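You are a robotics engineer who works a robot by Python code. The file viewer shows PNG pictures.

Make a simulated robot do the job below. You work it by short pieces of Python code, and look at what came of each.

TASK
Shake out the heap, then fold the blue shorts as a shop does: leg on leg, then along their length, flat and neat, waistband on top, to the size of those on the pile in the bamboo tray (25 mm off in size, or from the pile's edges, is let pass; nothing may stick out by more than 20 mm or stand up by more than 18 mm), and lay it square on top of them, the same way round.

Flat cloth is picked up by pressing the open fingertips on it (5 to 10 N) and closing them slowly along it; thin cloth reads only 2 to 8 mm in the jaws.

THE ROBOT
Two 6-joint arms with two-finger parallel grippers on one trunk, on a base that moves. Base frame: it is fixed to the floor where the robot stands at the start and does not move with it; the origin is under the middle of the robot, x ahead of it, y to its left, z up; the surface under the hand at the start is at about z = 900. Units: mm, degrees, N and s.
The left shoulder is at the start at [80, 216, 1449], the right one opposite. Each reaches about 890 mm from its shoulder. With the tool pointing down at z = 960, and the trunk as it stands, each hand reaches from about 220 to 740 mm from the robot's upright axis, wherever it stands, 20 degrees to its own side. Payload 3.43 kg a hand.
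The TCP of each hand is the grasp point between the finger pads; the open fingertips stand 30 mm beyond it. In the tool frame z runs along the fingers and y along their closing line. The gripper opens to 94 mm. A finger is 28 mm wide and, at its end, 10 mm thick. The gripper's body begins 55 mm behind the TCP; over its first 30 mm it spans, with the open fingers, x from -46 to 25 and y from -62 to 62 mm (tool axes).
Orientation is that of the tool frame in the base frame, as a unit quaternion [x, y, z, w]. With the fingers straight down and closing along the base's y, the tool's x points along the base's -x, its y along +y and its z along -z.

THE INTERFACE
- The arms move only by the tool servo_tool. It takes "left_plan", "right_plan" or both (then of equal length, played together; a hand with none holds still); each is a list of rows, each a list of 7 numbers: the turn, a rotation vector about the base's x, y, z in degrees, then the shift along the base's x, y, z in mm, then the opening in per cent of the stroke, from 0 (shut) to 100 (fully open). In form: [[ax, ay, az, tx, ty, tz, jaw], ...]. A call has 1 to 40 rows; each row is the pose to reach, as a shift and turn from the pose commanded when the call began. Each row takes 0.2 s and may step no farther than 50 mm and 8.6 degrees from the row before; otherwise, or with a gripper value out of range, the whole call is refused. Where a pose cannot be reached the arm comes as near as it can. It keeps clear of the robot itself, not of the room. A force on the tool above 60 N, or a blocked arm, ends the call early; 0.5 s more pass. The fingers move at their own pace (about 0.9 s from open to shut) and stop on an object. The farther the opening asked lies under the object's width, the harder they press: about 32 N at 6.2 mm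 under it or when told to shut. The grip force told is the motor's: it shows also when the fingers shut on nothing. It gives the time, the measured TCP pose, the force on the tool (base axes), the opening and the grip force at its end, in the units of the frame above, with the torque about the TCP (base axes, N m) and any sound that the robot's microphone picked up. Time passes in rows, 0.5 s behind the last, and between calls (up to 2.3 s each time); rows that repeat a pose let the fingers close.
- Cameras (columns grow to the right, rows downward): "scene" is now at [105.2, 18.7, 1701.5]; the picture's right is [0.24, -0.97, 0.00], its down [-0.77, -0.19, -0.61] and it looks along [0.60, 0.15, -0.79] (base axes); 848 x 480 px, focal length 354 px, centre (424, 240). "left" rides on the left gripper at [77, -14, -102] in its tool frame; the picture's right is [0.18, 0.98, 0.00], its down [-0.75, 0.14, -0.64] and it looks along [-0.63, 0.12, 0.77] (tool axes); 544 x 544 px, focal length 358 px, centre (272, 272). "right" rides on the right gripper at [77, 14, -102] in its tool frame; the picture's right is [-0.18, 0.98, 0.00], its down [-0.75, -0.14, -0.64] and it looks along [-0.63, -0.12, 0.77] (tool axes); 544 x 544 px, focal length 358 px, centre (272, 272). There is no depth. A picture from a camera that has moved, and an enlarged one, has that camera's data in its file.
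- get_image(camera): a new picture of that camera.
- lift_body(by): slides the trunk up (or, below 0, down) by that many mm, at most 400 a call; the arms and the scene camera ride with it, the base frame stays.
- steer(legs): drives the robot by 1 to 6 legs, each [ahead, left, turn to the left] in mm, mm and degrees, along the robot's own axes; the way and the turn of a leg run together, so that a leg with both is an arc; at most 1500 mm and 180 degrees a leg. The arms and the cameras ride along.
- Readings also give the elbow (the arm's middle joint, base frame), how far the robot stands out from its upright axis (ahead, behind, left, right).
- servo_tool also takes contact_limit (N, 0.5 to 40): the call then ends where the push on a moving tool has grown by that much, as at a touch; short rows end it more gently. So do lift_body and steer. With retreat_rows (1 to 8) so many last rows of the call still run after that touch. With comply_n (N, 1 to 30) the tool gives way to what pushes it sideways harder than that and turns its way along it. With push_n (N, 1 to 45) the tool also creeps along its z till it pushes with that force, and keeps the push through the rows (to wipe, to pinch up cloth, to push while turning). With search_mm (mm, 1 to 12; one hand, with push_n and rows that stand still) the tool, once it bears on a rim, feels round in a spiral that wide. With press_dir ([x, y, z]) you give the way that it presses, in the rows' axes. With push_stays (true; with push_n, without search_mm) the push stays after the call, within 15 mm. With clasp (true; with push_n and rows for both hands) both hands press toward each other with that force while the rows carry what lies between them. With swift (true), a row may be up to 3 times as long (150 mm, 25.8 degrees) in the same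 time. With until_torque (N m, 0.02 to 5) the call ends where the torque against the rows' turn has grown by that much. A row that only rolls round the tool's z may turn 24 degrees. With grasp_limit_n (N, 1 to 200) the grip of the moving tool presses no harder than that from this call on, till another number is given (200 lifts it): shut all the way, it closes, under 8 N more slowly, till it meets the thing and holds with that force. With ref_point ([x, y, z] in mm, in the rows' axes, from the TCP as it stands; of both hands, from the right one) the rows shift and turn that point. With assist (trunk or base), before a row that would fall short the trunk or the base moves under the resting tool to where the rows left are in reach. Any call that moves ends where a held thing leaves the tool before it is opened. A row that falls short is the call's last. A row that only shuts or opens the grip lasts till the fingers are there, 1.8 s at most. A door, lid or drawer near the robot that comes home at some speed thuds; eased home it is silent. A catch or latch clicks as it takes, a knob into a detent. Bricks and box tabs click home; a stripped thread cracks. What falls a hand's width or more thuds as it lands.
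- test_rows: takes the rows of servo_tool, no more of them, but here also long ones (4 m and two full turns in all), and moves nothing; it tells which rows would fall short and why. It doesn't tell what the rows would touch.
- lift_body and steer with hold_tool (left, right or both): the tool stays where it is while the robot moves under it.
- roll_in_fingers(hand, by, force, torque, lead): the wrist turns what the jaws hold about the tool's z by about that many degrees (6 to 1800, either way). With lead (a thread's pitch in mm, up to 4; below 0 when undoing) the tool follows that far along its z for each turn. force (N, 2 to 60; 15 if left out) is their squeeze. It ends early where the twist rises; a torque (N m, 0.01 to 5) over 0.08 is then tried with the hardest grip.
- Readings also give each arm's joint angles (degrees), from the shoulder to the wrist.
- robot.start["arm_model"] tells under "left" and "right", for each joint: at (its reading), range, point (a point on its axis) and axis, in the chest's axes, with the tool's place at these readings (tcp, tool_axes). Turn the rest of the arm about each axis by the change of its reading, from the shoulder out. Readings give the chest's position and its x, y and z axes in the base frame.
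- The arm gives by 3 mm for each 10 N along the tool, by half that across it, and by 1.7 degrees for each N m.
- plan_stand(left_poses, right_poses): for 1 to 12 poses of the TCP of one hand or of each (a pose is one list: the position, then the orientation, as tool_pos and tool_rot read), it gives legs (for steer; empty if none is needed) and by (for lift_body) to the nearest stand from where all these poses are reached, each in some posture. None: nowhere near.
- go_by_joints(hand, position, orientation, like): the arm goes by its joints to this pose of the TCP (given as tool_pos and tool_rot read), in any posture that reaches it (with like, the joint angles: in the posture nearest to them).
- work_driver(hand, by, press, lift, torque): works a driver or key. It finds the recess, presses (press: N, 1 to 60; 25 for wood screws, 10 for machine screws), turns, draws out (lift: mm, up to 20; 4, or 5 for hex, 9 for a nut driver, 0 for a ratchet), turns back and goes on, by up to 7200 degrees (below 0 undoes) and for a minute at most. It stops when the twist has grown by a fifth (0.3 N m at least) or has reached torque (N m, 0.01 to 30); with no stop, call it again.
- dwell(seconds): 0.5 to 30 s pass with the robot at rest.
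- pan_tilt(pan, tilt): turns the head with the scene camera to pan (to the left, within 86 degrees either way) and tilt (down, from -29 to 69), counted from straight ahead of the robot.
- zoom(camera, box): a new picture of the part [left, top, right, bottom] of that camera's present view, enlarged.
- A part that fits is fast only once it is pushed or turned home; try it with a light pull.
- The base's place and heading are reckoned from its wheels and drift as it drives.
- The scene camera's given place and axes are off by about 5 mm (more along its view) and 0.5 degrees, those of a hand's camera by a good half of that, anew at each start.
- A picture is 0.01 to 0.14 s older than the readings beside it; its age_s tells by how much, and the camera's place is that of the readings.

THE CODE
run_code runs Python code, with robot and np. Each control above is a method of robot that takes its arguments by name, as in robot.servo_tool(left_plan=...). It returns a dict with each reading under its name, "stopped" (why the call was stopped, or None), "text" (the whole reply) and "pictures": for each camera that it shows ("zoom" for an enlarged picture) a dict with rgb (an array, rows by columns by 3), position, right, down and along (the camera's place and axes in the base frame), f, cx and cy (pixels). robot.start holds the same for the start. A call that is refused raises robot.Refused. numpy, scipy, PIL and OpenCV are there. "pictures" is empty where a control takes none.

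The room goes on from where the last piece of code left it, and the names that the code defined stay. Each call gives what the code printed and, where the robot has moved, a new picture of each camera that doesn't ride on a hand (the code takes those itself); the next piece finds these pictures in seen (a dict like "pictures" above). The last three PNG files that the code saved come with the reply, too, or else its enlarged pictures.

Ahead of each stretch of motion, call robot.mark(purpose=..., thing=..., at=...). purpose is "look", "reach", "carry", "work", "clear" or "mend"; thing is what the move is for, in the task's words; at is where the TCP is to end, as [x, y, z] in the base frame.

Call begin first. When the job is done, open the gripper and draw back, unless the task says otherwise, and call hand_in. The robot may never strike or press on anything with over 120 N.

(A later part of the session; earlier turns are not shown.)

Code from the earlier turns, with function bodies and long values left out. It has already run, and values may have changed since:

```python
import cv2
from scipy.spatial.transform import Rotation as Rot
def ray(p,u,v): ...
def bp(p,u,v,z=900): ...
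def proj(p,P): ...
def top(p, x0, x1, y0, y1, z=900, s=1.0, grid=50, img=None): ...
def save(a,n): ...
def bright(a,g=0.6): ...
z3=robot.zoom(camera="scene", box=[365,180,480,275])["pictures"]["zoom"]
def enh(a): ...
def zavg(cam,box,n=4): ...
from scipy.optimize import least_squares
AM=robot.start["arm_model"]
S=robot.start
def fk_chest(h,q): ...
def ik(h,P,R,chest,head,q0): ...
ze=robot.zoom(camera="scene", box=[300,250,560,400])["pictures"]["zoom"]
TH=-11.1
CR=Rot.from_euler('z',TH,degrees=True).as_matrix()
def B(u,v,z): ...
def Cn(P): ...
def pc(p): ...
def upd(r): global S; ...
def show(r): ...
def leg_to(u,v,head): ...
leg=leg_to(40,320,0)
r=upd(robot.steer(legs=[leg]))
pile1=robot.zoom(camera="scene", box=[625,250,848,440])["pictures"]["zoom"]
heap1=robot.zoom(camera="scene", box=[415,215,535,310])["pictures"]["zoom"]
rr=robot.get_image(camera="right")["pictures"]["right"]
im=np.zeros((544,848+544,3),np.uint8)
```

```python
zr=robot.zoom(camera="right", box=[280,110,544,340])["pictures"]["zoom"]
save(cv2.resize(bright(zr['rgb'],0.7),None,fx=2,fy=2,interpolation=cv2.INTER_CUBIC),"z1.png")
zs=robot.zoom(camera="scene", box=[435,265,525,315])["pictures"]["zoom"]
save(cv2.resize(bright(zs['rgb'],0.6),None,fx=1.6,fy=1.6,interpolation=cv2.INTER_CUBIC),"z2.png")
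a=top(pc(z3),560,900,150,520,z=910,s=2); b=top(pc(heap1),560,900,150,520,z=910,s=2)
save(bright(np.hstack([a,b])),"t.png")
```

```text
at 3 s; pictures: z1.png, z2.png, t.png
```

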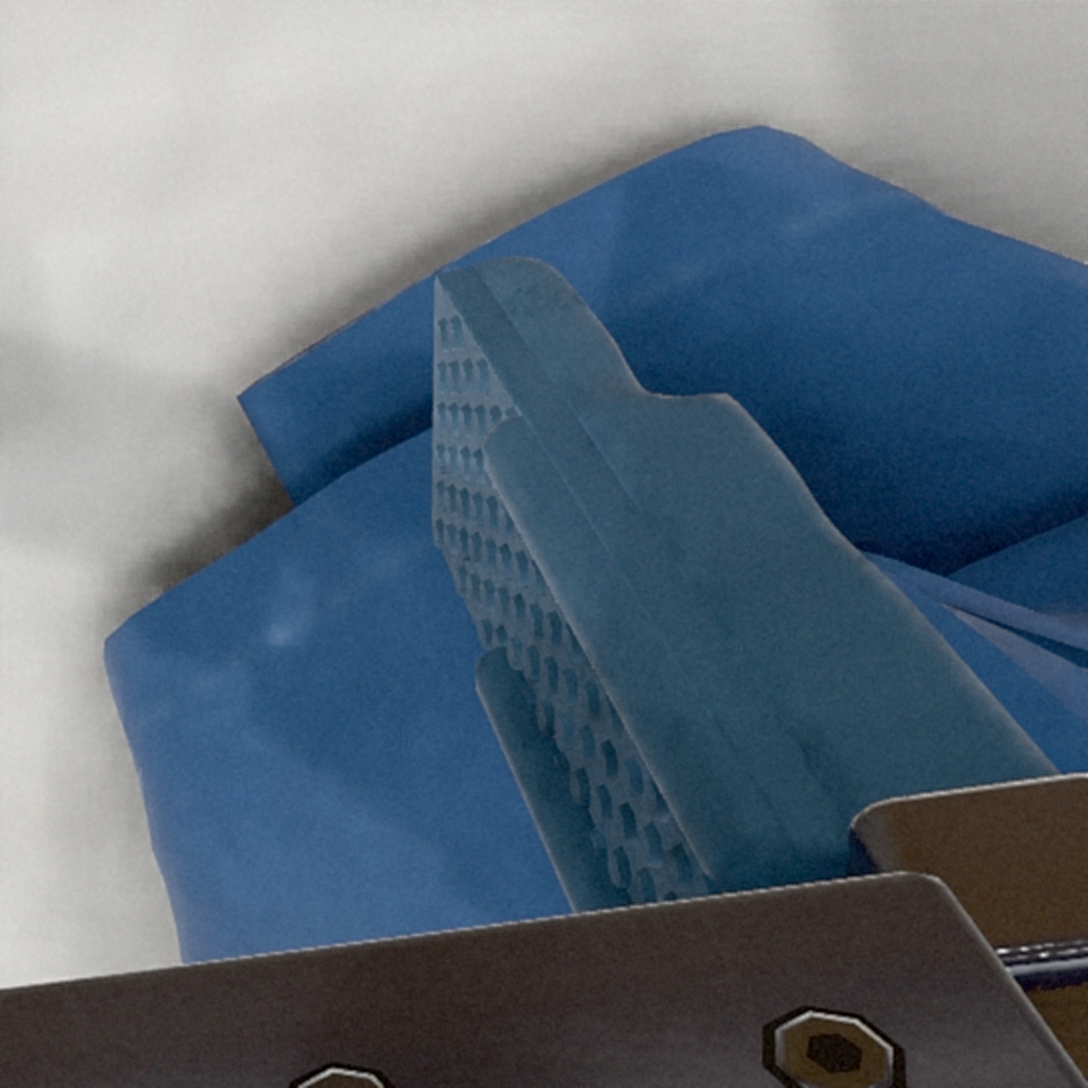

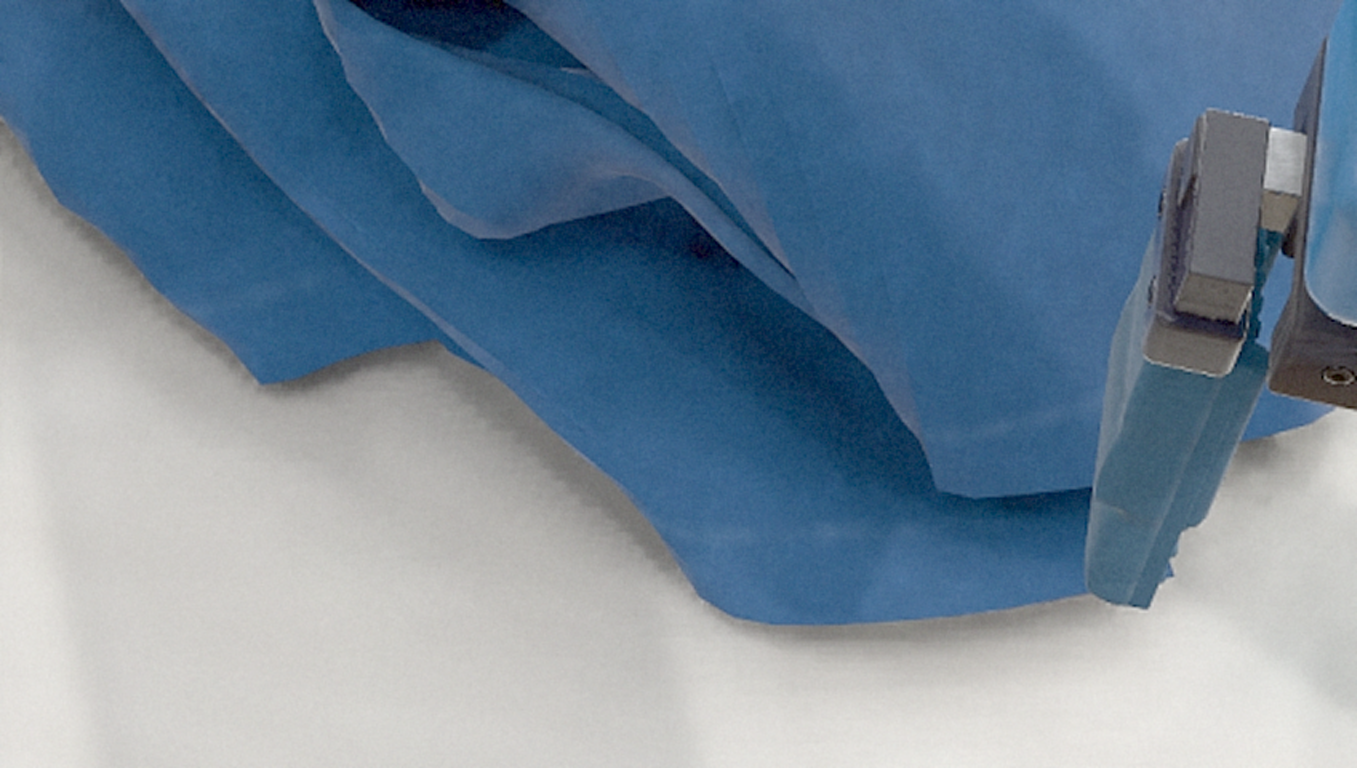

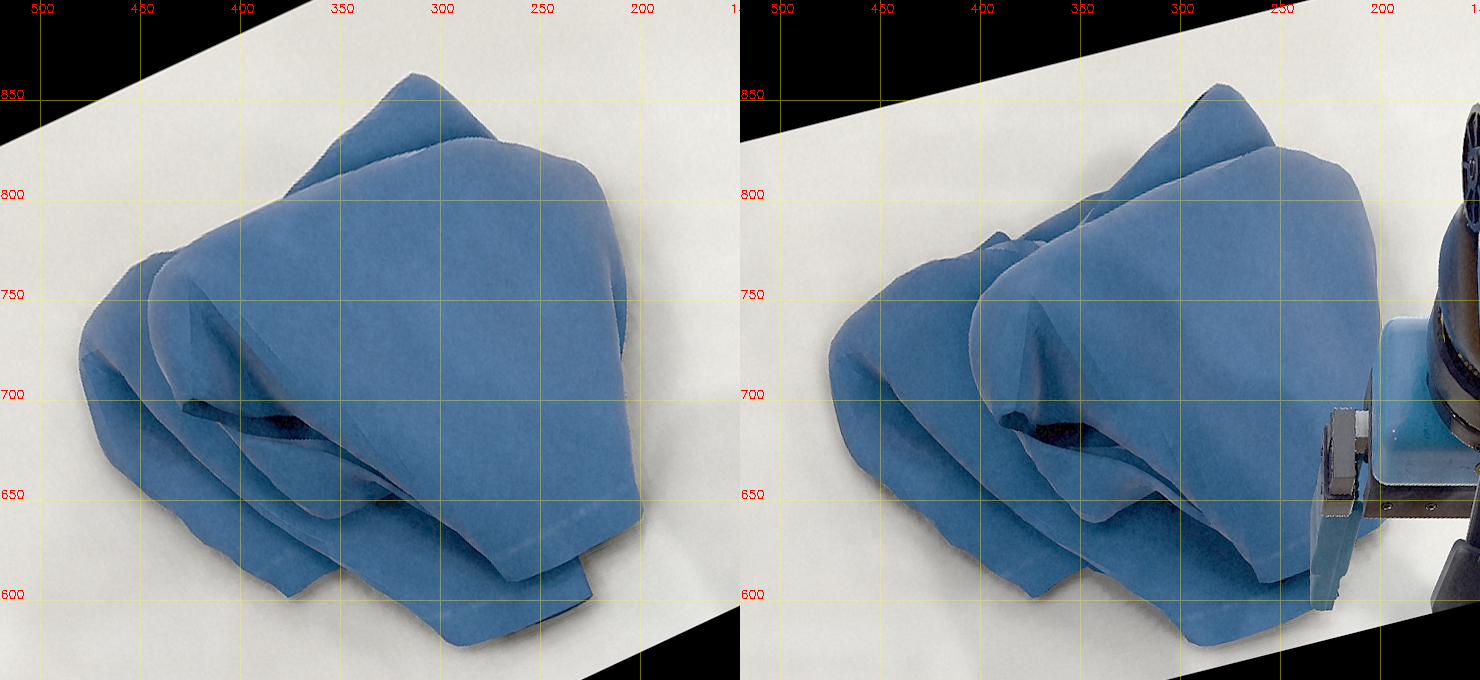

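```python
from scipy.spatial.transform import Slerp
from scipy.interpolate import PchipInterpolator
R0=Rot.from_quat([0,1,0,0]).as_matrix()
def ori(spin=0,pitch=0,yaw=0,roll=0):
    # counter frame: spin about tool axis (as yaw when down), then lean fingers to +v by roll, forward by pitch, then yaw about z
    return (Rot.from_euler('z',yaw,degrees=True)*Rot.from_euler('y',-pitch,degrees=True)*Rot.from_euler('x',roll,degrees=True)*Rot.from_euler('z',spin,degrees=True)).as_matrix()@R0
JAW={'left':100,'right':100}
def cur(h):
    return Cn(S[h+'_tool_pos']), CR.T@Rot.from_quat(S[h+'_tool_rot']).as_matrix()
def rows_from(h,poses):
    P0,Rr=cur(h); rows=[]
    for P,R,j in poses:
        rv=CR@Rot.from_matrix(R@Rr.T).as_rotvec(degrees=True)
        rows.append([*map(float,rv),*map(float,CR@(np.array(P)-P0)),float(j)])
    return rows
def plan(wps,step=42,astep=7.5,n=None,ease=True):
    # wps: {hand:[(P,R,jaw),...]} same count for both hands; smooth path through them
    hs=list(wps); K=len(wps[hs[0]]); full={}
    for h in hs:
        P0,Rr=cur(h); L=[(P0,Rr,JAW[h])]
        for P,R,j in wps[h]:
            L.append((L[-1][0] if P is None else np.array(P,float), L[-1][1] if R is None else R, L[-1][2] if j is None else j))
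        full[h]=L
    seg=np.full(K,1e-3)
    for h in hs:
        L=full[h]
        for i in range(K):
            seg[i]=max(seg[i],np.linalg.norm(L[i+1][0]-L[i][0])/step,np.degrees(Rot.from_matrix(L[i+1][1]@L[i][1].T).magnitude())/astep)
    T=np.r_[0,np.cumsum(seg)]
    N=n or max(1,int(np.ceil(T[-1])))
    while True:
        s=np.arange(1,N+1)/N
        if ease and N>3: s=0.7*s+0.3*(0.5-0.5*np.cos(np.pi*s))
        ts=np.minimum(s*T[-1],T[-1]); out={}; ok=True
        for h in hs:
            L=full[h]
            Ps=PchipInterpolator(T,np.array([l[0] for l in L]))(ts)
            Rs=Slerp(T,Rot.from_matrix(np.array([l[1] for l in L])))(ts)
            js=np.interp(ts,T,[l[2] for l in L])
            out[h]=[(Ps[i],Rs[i].as_matrix(),js[i]) for i in range(N)]
            pp=[L[0]]+out[h]
            for i in range(N):
                if np.linalg.norm(pp[i+1][0]-pp[i][0])>49 or np.degrees(Rot.from_matrix(pp[i+1][1]@pp[i][1].T).magnitude())>8.4: ok=False
        if ok: return out
        N+=1
def run(poses,**kw):
    args={h+'_plan':rows_from(h,poses[h]) for h in poses}
    r=upd(robot.servo_tool(**args,**kw))
    for h in poses: JAW[h]=poses[h][-1][2]
    show(r); return r
def test(poses):
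    r=robot.test_rows(**{h+'_plan':rows_from(h,poses[h]) for h in poses}); print(r['text']); return r
def mark(p,t,P): robot.mark(purpose=p,thing=t,at=[float(a) for a in B(*P)])
def cam(n): return pc(robot.get_image(camera=n)['pictures'][n])
def zm(n,box): return pc(robot.zoom(camera=n,box=[int(b) for b in box])['pictures']['zoom'])
def tri(obs):
    A=np.zeros((3,3)); b=np.zeros(3)
    for p,u,v in obs:
        d=ray(p,u,v); M=np.eye(3)-np.outer(d,d); A+=M; b+=M@np.array(p['position'])
    X=np.linalg.solve(A,b)
    return X.round(1),[np.round(proj(p,X)-[u,v],1) for p,u,v in obs]
pl=plan({'left':[((540,370,985),ori(pitch=25),100)]})
test(pl)
mark("reach","blue shorts, banded corner of the heap",(540,370,985))
r=run(pl)
L1=cam('left'); save(cv2.resize(bright(L1['rgb'],0.7),None,fx=2,fy=2,interpolation=cv2.INTER_CUBIC),"z1.png")
```

```text
every row is in reach
stopped: None t 5.5
left C [539.6 369.1 985.9] F [-1.5 -1.4  1.8] w 94.0 g 0.1 q [-25.7, 4.0, 0.0, 107.5, -10.7, -88.9, 24.0]
right C [567.4 181.4 999.1] F [ 0.9 -1.3  2.1] w 94.0 g 0.1 q [-10.5, 18.2, 0.0, 94.4, 0.0, -112.6, 10.5]
at 6 s; pictures: scene, z1.png
```

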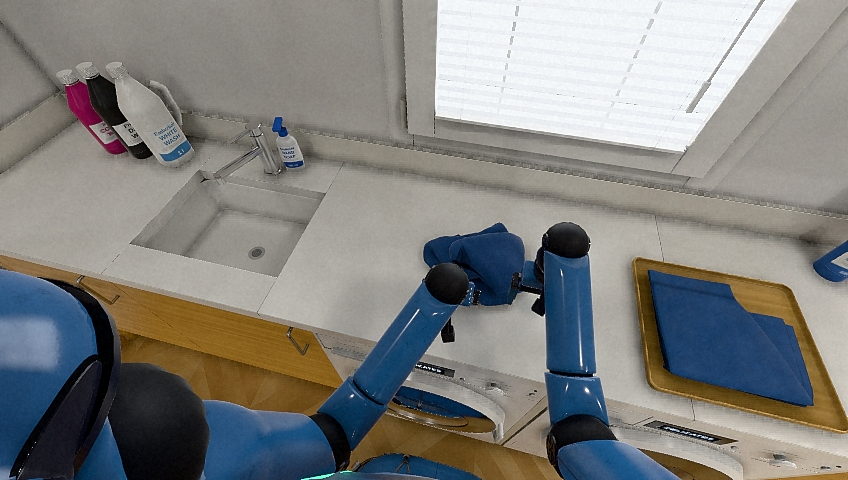

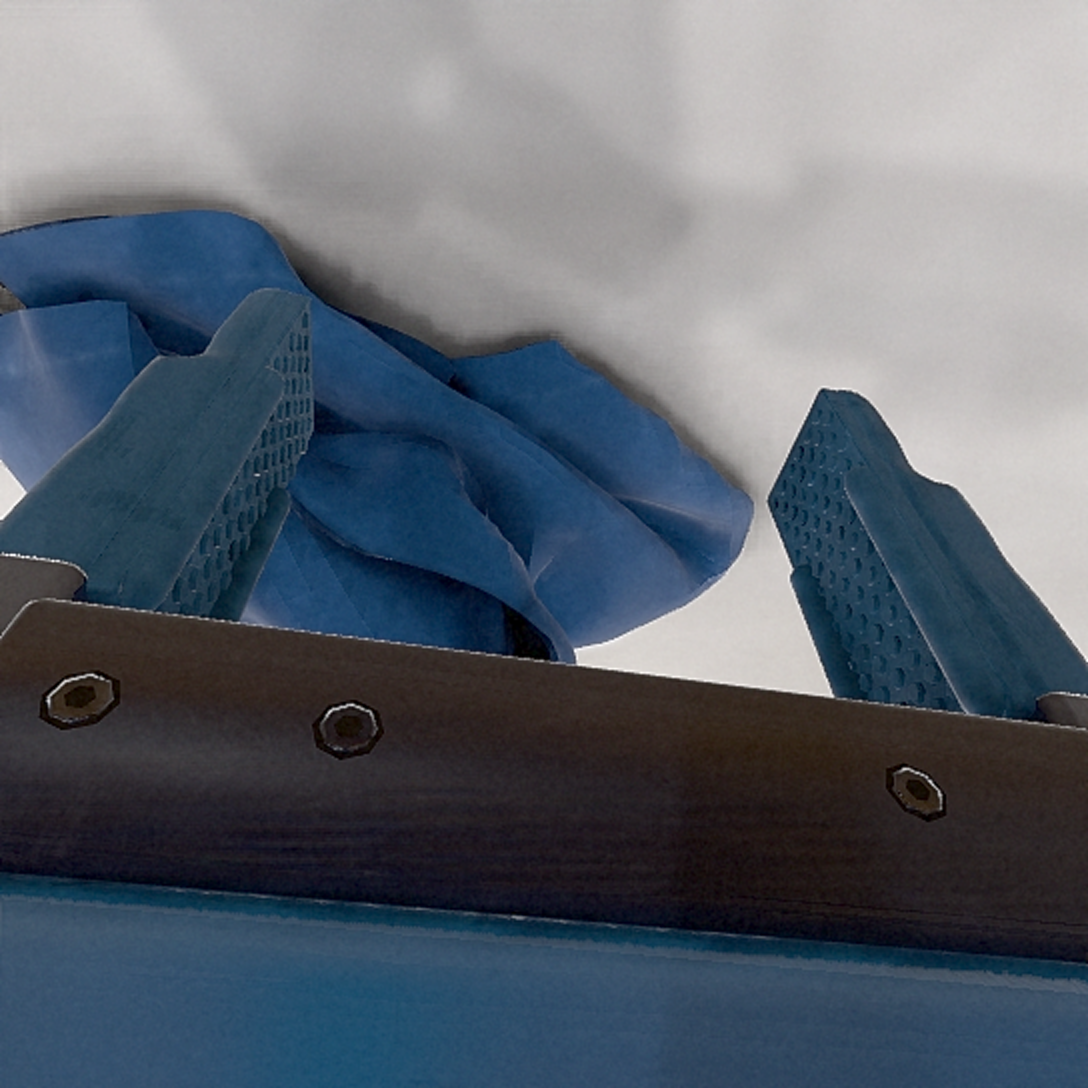

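```python
za=zm('left',[0,80,180,260]); zb=zm('left',[150,130,390,340])
def up(a,f=2,g=0.6,flip=False):
    a=cv2.resize(bright(a,g),None,fx=f,fy=f,interpolation=cv2.INTER_CUBIC)
    return a[::-1,::-1].copy() if flip else a
save(up(za['rgb'],flip=True,g=0.5),"z1.png"); save(up(zb['rgb'],flip=True,g=0.5),"z2.png")
Z3=pc(z3); H1=pc(heap1); ZR=pc(zr)
print('a',tri([(Z3,265,328),(H1,310,378),(L1,556/2,340/2)]))
print('b right',tri([(Z3,518,424),(ZR,238/2,397/2)]))
print('c right',tri([(Z3,591,383),(ZR,106/2,645/2)]))
print('c left',tri([(Z3,455,388),(H1,538,415),(L1,126/2,302/2)]))
print('open corner',tri([(Z3,261,180),(H1,309,233)]))
print('far tip',tri([(Z3,551,60),(H1,550,38)]))
```

```text
a (array([610.8, 377.9, 889.9]), [array([6.9, 7.6]), array([-7.6,  2.6]), array([0.6, 8.2])])
b right (array([566. , 211.6, 963.1]), [array([-3.8,  2.5]), array([-5.3, 10.3])])
c right (array([635.7, 195.6, 912.7]), [array([-1.3,  8.7]), array([ 5. , 14.1])])
c left (array([602.4, 258.5, 913.8]), [array([2.8, 8. ]), array([1.2, 7.5]), array([ 8.6, 14.1])])
open corner (array([ 627.1,  384.6, 1001.2]), [array([-0.7,  1.5]), array([ 0.6, -1.9])])
far tip (array([789.5, 286.8, 985.9]), [array([-0. ,  0.1]), array([ 0.1, -0.3])])
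at 6 s; pictures: z1.png, z2.png
```

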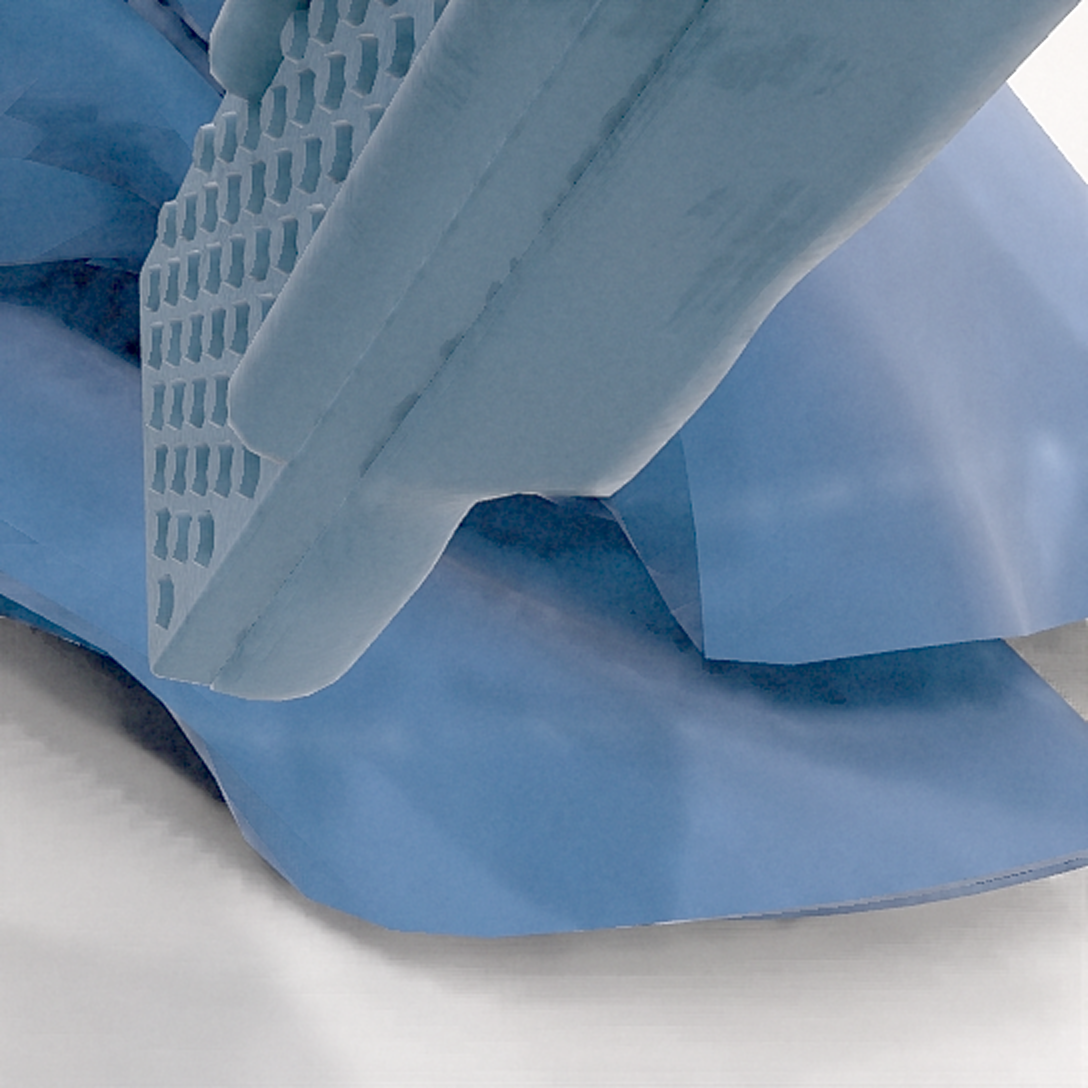

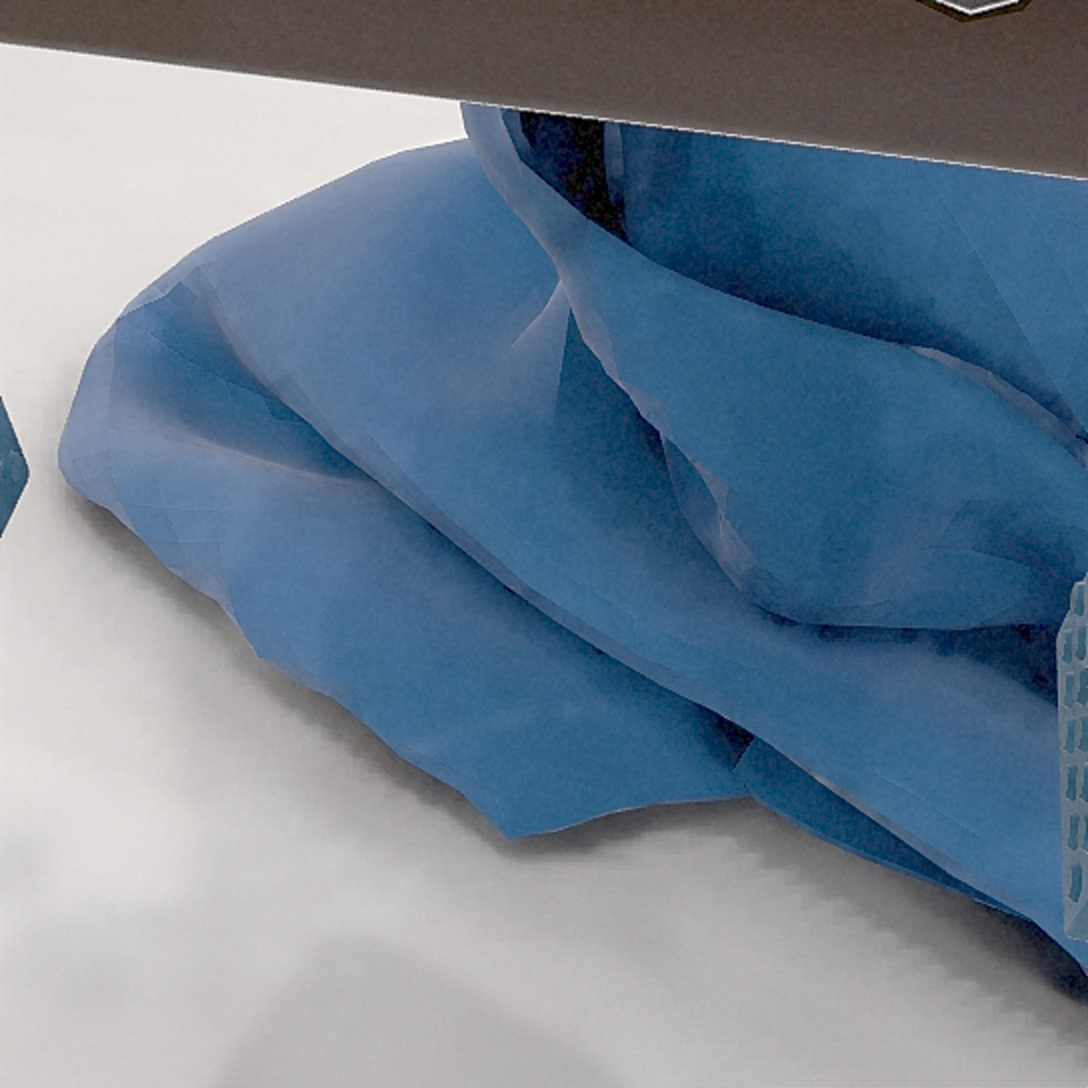

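```python
a=top(zb,560,740,290,490,z=903,s=4,grid=20); b=top(H1,560,740,290,490,z=903,s=4,grid=20)
save(bright(np.hstack([a,b]),0.5),"t.png")
for z in (895,900,905,910):
    print(z,bp(zb,544-512/2,544-838/2,z).round(1),bp(H1,310,378,z).round(1),bp(Z3,265,328,z).round(1))
```

```text
895 [597.8 374.8 895. ] [610.4 374.2 895. ] [610.7 381.8 895. ]
900 [592.2 374.1 900. ] [607.5 373.9 900. ] [607.6 379.7 900. ]
905 [586.5 373.4 905. ] [604.7 373.7 905. ] [604.4 377.6 905. ]
910 [580.9 372.7 910. ] [601.8 373.4 910. ] [601.2 375.5 910. ]
at 6 s; pictures: t.png
```

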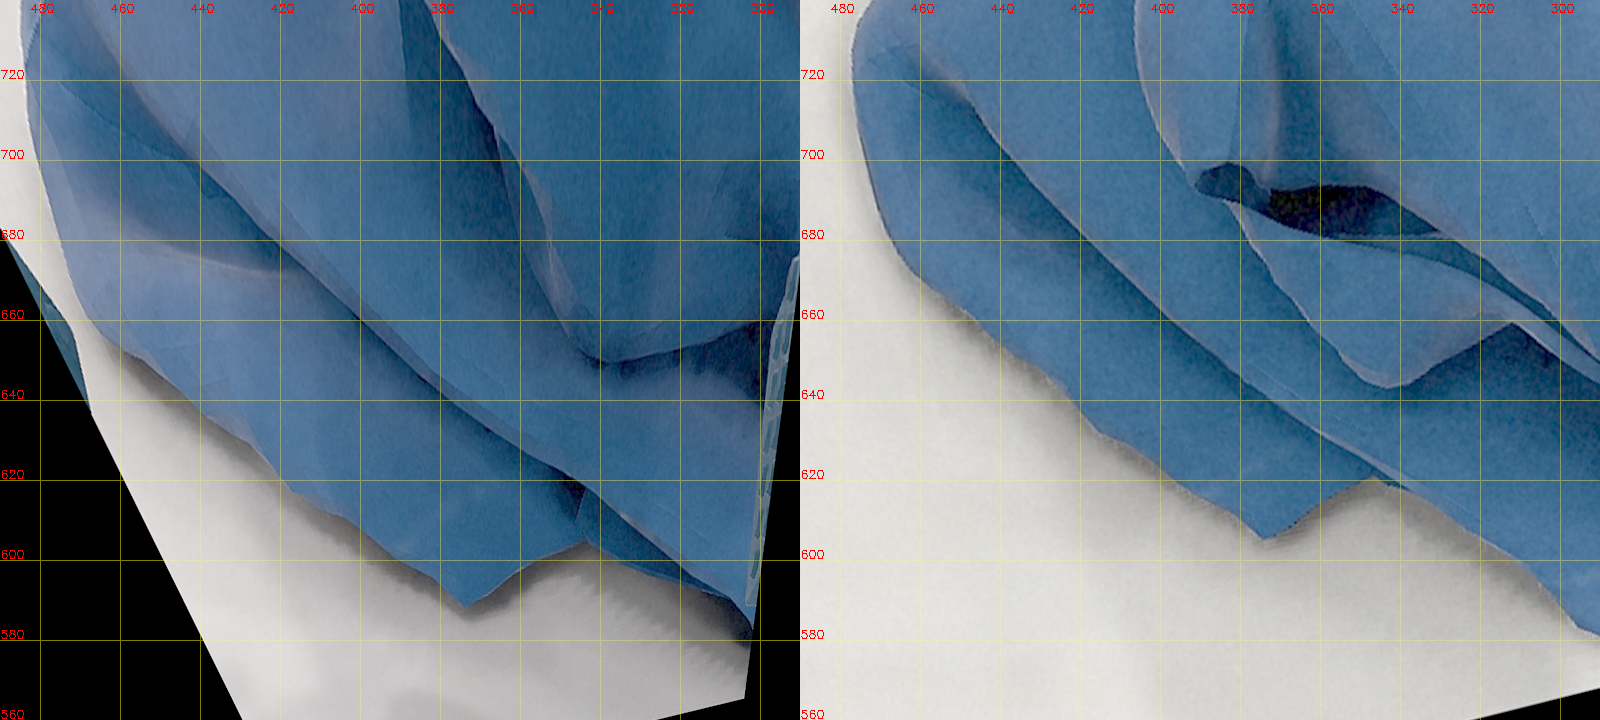

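```python
def toolpts(h,pts):
    P,R=cur(h); return np.array([P+R@np.array(q,float) for q in pts])
def overlay(p,pts,f=2,g=0.6):
    im=up(p['rgb'],f,g)
    for u,v in proj(p,pts):
        cv2.drawMarker(im,(int(round((u+.5)*f-.5)),int(round((v+.5)*f-.5))),(255,0,0),cv2.MARKER_CROSS,12,1)
    return im
tp=[(x,y,30) for x in (-10,0,10) for y in (-47,47)]
save(overlay(L1,toolpts('left',tp)),"z1.png")
tp2=[(x,y,30) for x in (-10,10) for y in (-47,47,-53,53)]
zs=zm('scene',[490,260,570,320])
save(overlay(zs,toolpts('right',tp2),1.5),"z2.png")
print(proj(L1,toolpts('left',tp)).round(1)*2)
print(proj(zs,toolpts('right',tp2)).round(1)*1.5)
```

```text
[[321.4 430.4]
 [740.  496.2]
 [321.  388.6]
 [756.2 460. ]
 [320.4 343. ]
 [773.8 420.8]]
[[926.25 574.8 ]
 [428.1  467.7 ]
 [958.65 581.85]
 [396.9  461.1 ]
 [923.7  668.85]
 [418.35 558.6 ]
 [956.55 676.05]
 [386.7  551.7 ]]
at 6 s; pictures: z1.png, z2.png
```

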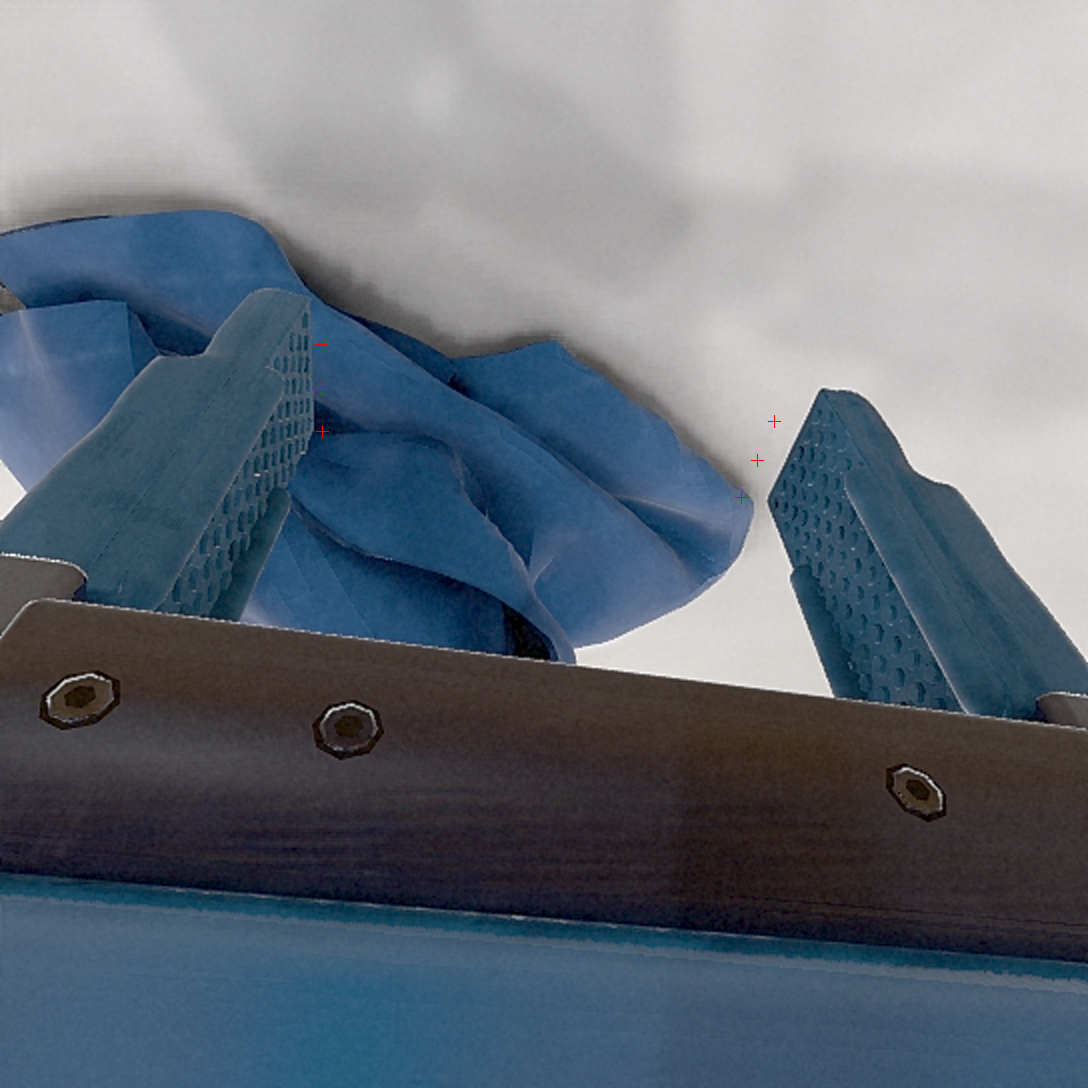

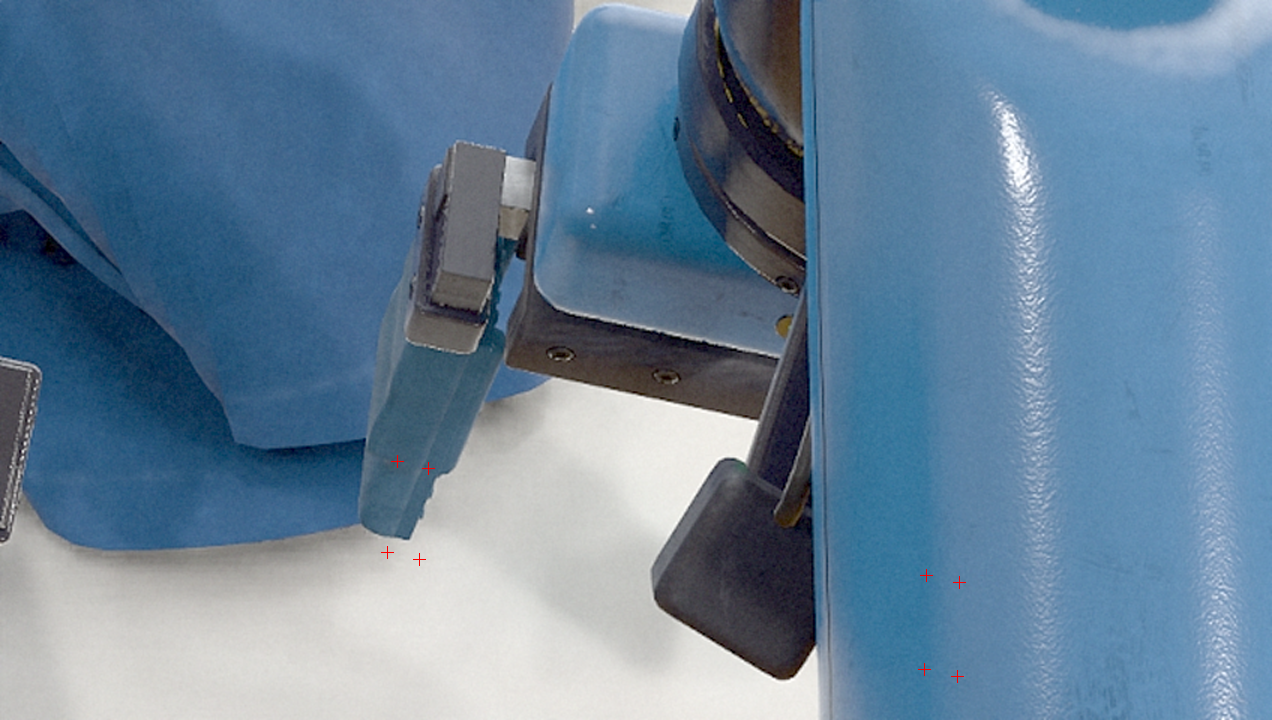

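```python
RC=cam('right')
obsL=[(1,-1,155,148.5),(-1,-1,156.5,215),(1,1,411,195),(-1,1,384,251.5)]
obsR=[(1,-1,139.5,205),(-1,-1,166,258),(1,1,386,160),(-1,1,385,222)]
def f(x):
    z,w,g=x[:3]; res=[]
    for h,p,obs,d in (('left',L1,obsL,x[3:6]),('right',RC,obsR,x[6:9])):
        P,R=cur(h); q=dict(p); q['position']=p['position']+R@d
        for sx,sy,u,v in obs:
            res+=list(proj(q,P+R@np.array([sx*w,sy*g,z]))-[u,v])
    return np.r_[res,x[3:]/3,(g-47)/1.5]
s=least_squares(f,[30,14,47,0,0,0,0,0,0]); print(s.x.round(1),s.fun.round(1))
```

```text
[27.6 14.1 49.6 -6.6 -1.9  2.  -1.7  2.  -2. ] [ 0.1  0.6 -0.   0.3 -0.  -0.3 -0.2 -0.5  0.4 -1.3 -0.7 -0.8  0.3  0.8
  0.1  1.3 -2.2 -0.6  0.7 -0.6  0.7 -0.7  1.7]
at 6 s; pictures: none, as the robot has not moved
```

```python
CO={'left':np.array([-6,-1.9,2.]),'right':np.array([-1.7,2,-2.])}
SC_ROT=[0.42,0.0,0.0]; SC_T=np.zeros(3)   # deg about right/down/along
def fix(n,q):
    q=dict(q)
    if n in CO: q['position']=q['position']+cur(n)[1]@CO[n]
    else:
        M=np.array([q['right'],q['down'],q['along']]).T
        M2=M@Rot.from_rotvec([-SC_ROT[0],SC_ROT[1],SC_ROT[2]],degrees=True).as_matrix()
        q['position']=q['position']+M@SC_T
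        q['right'],q['down'],q['along']=M2.T
    return q
def cam(n): return fix(n,pc(robot.get_image(camera=n)['pictures'][n]))
def zm(n,box): return fix(n,pc(robot.zoom(camera=n,box=[int(b) for b in box])['pictures']['zoom']))
print(bp(fix('scene',H1),310,378,903), bp(fix('left',zb),544-512/2,544-838/2,903))
pl=plan({'left':[((585,425,955),ori(spin=-35),62)],'right':[((628,150,965),ori(spin=100),62)]})
test(pl)
mark("reach","blue shorts, the two ends of the banded edge",(585,425,955))
r=run(pl)
L2=cam('left'); R2=cam('right')
save(up(L2['rgb'],flip=True),"z1.png"); save(up(R2['rgb'],flip=True),"z2.png")
```

```text
[598.23450047 372.18781865 903.        ] [595.88371877 371.89953735 903.        ]
every row is in reach
stopped: None t 8.9
left C [584.2 425.3 955.1] F [-1.1 -2.2  1.9] w 58.0 g 0.1 q [-12.7, 20.0, 0.0, 83.7, 0.0, -103.4, -22.4]
right C [627.4 149.9 965.9] F [-0.4  0.   1.5] w 58.0 g 0.1 q [-5.8, 26.1, 0.0, 76.1, -0.1, -102.3, -94.4]
at 9 s; pictures: scene, z1.png, z2.png
```

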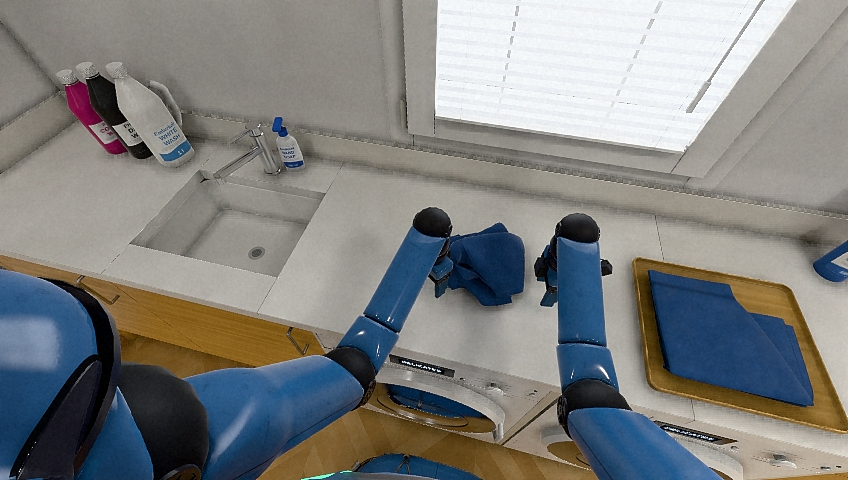

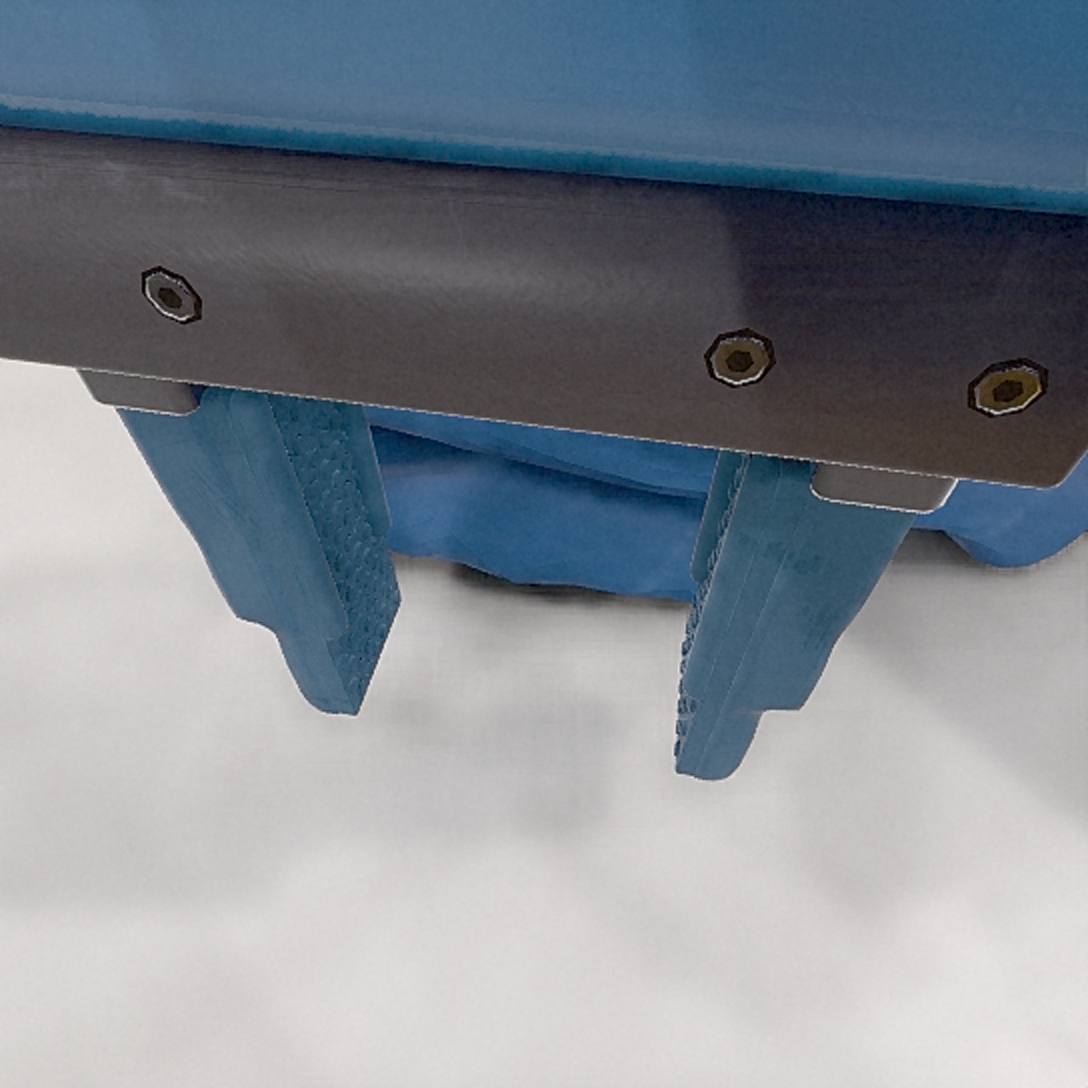

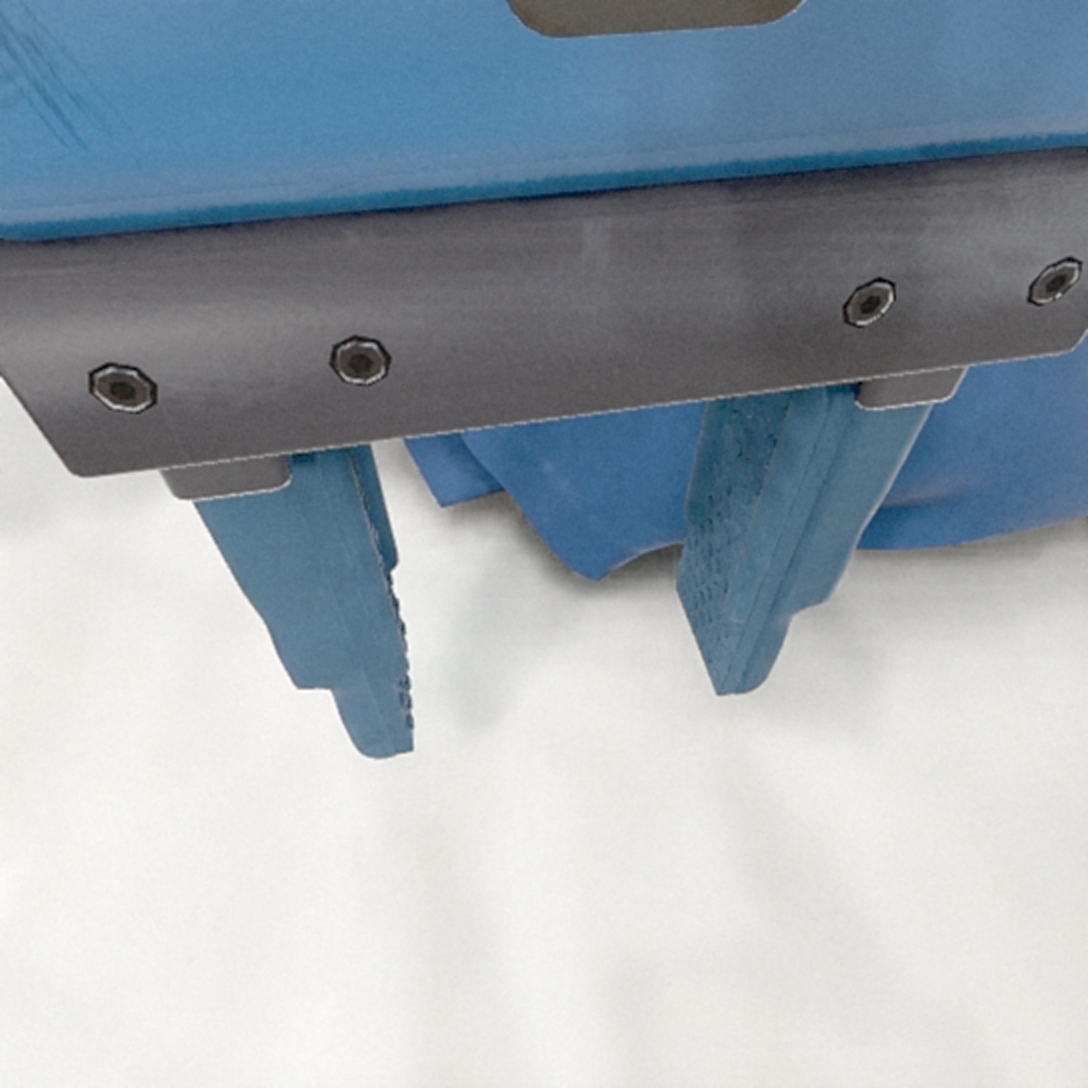

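```python
za=zm('right',[195,215,355,375]); zb2=zm('right',[0,230,150,380]); zc=zm('left',[170,200,380,380])
save(up(za['rgb'],flip=True),"z1.png"); save(up(zb2['rgb'],flip=True),"z2.png"); save(up(zc['rgb'],flip=True),"z3.png")
for z in (900,905,910,915): print(z,bp(R2,544-598/2,544-581/2,z).round(1),bp(fix('right',ZR) if False else ZR,106/2,645/2,z).round(1))
```

```text
900 [641.1 200.6 900. ] [639.4 194.5 900. ]
905 [640.6 196.8 905. ] [635.6 194.6 905. ]
910 [640.1 193.1 910. ] [631.9 194.7 910. ]
915 [639.7 189.3 915. ] [628.2 194.8 915. ]
at 9 s; pictures: z1.png, z2.png, z3.png
```

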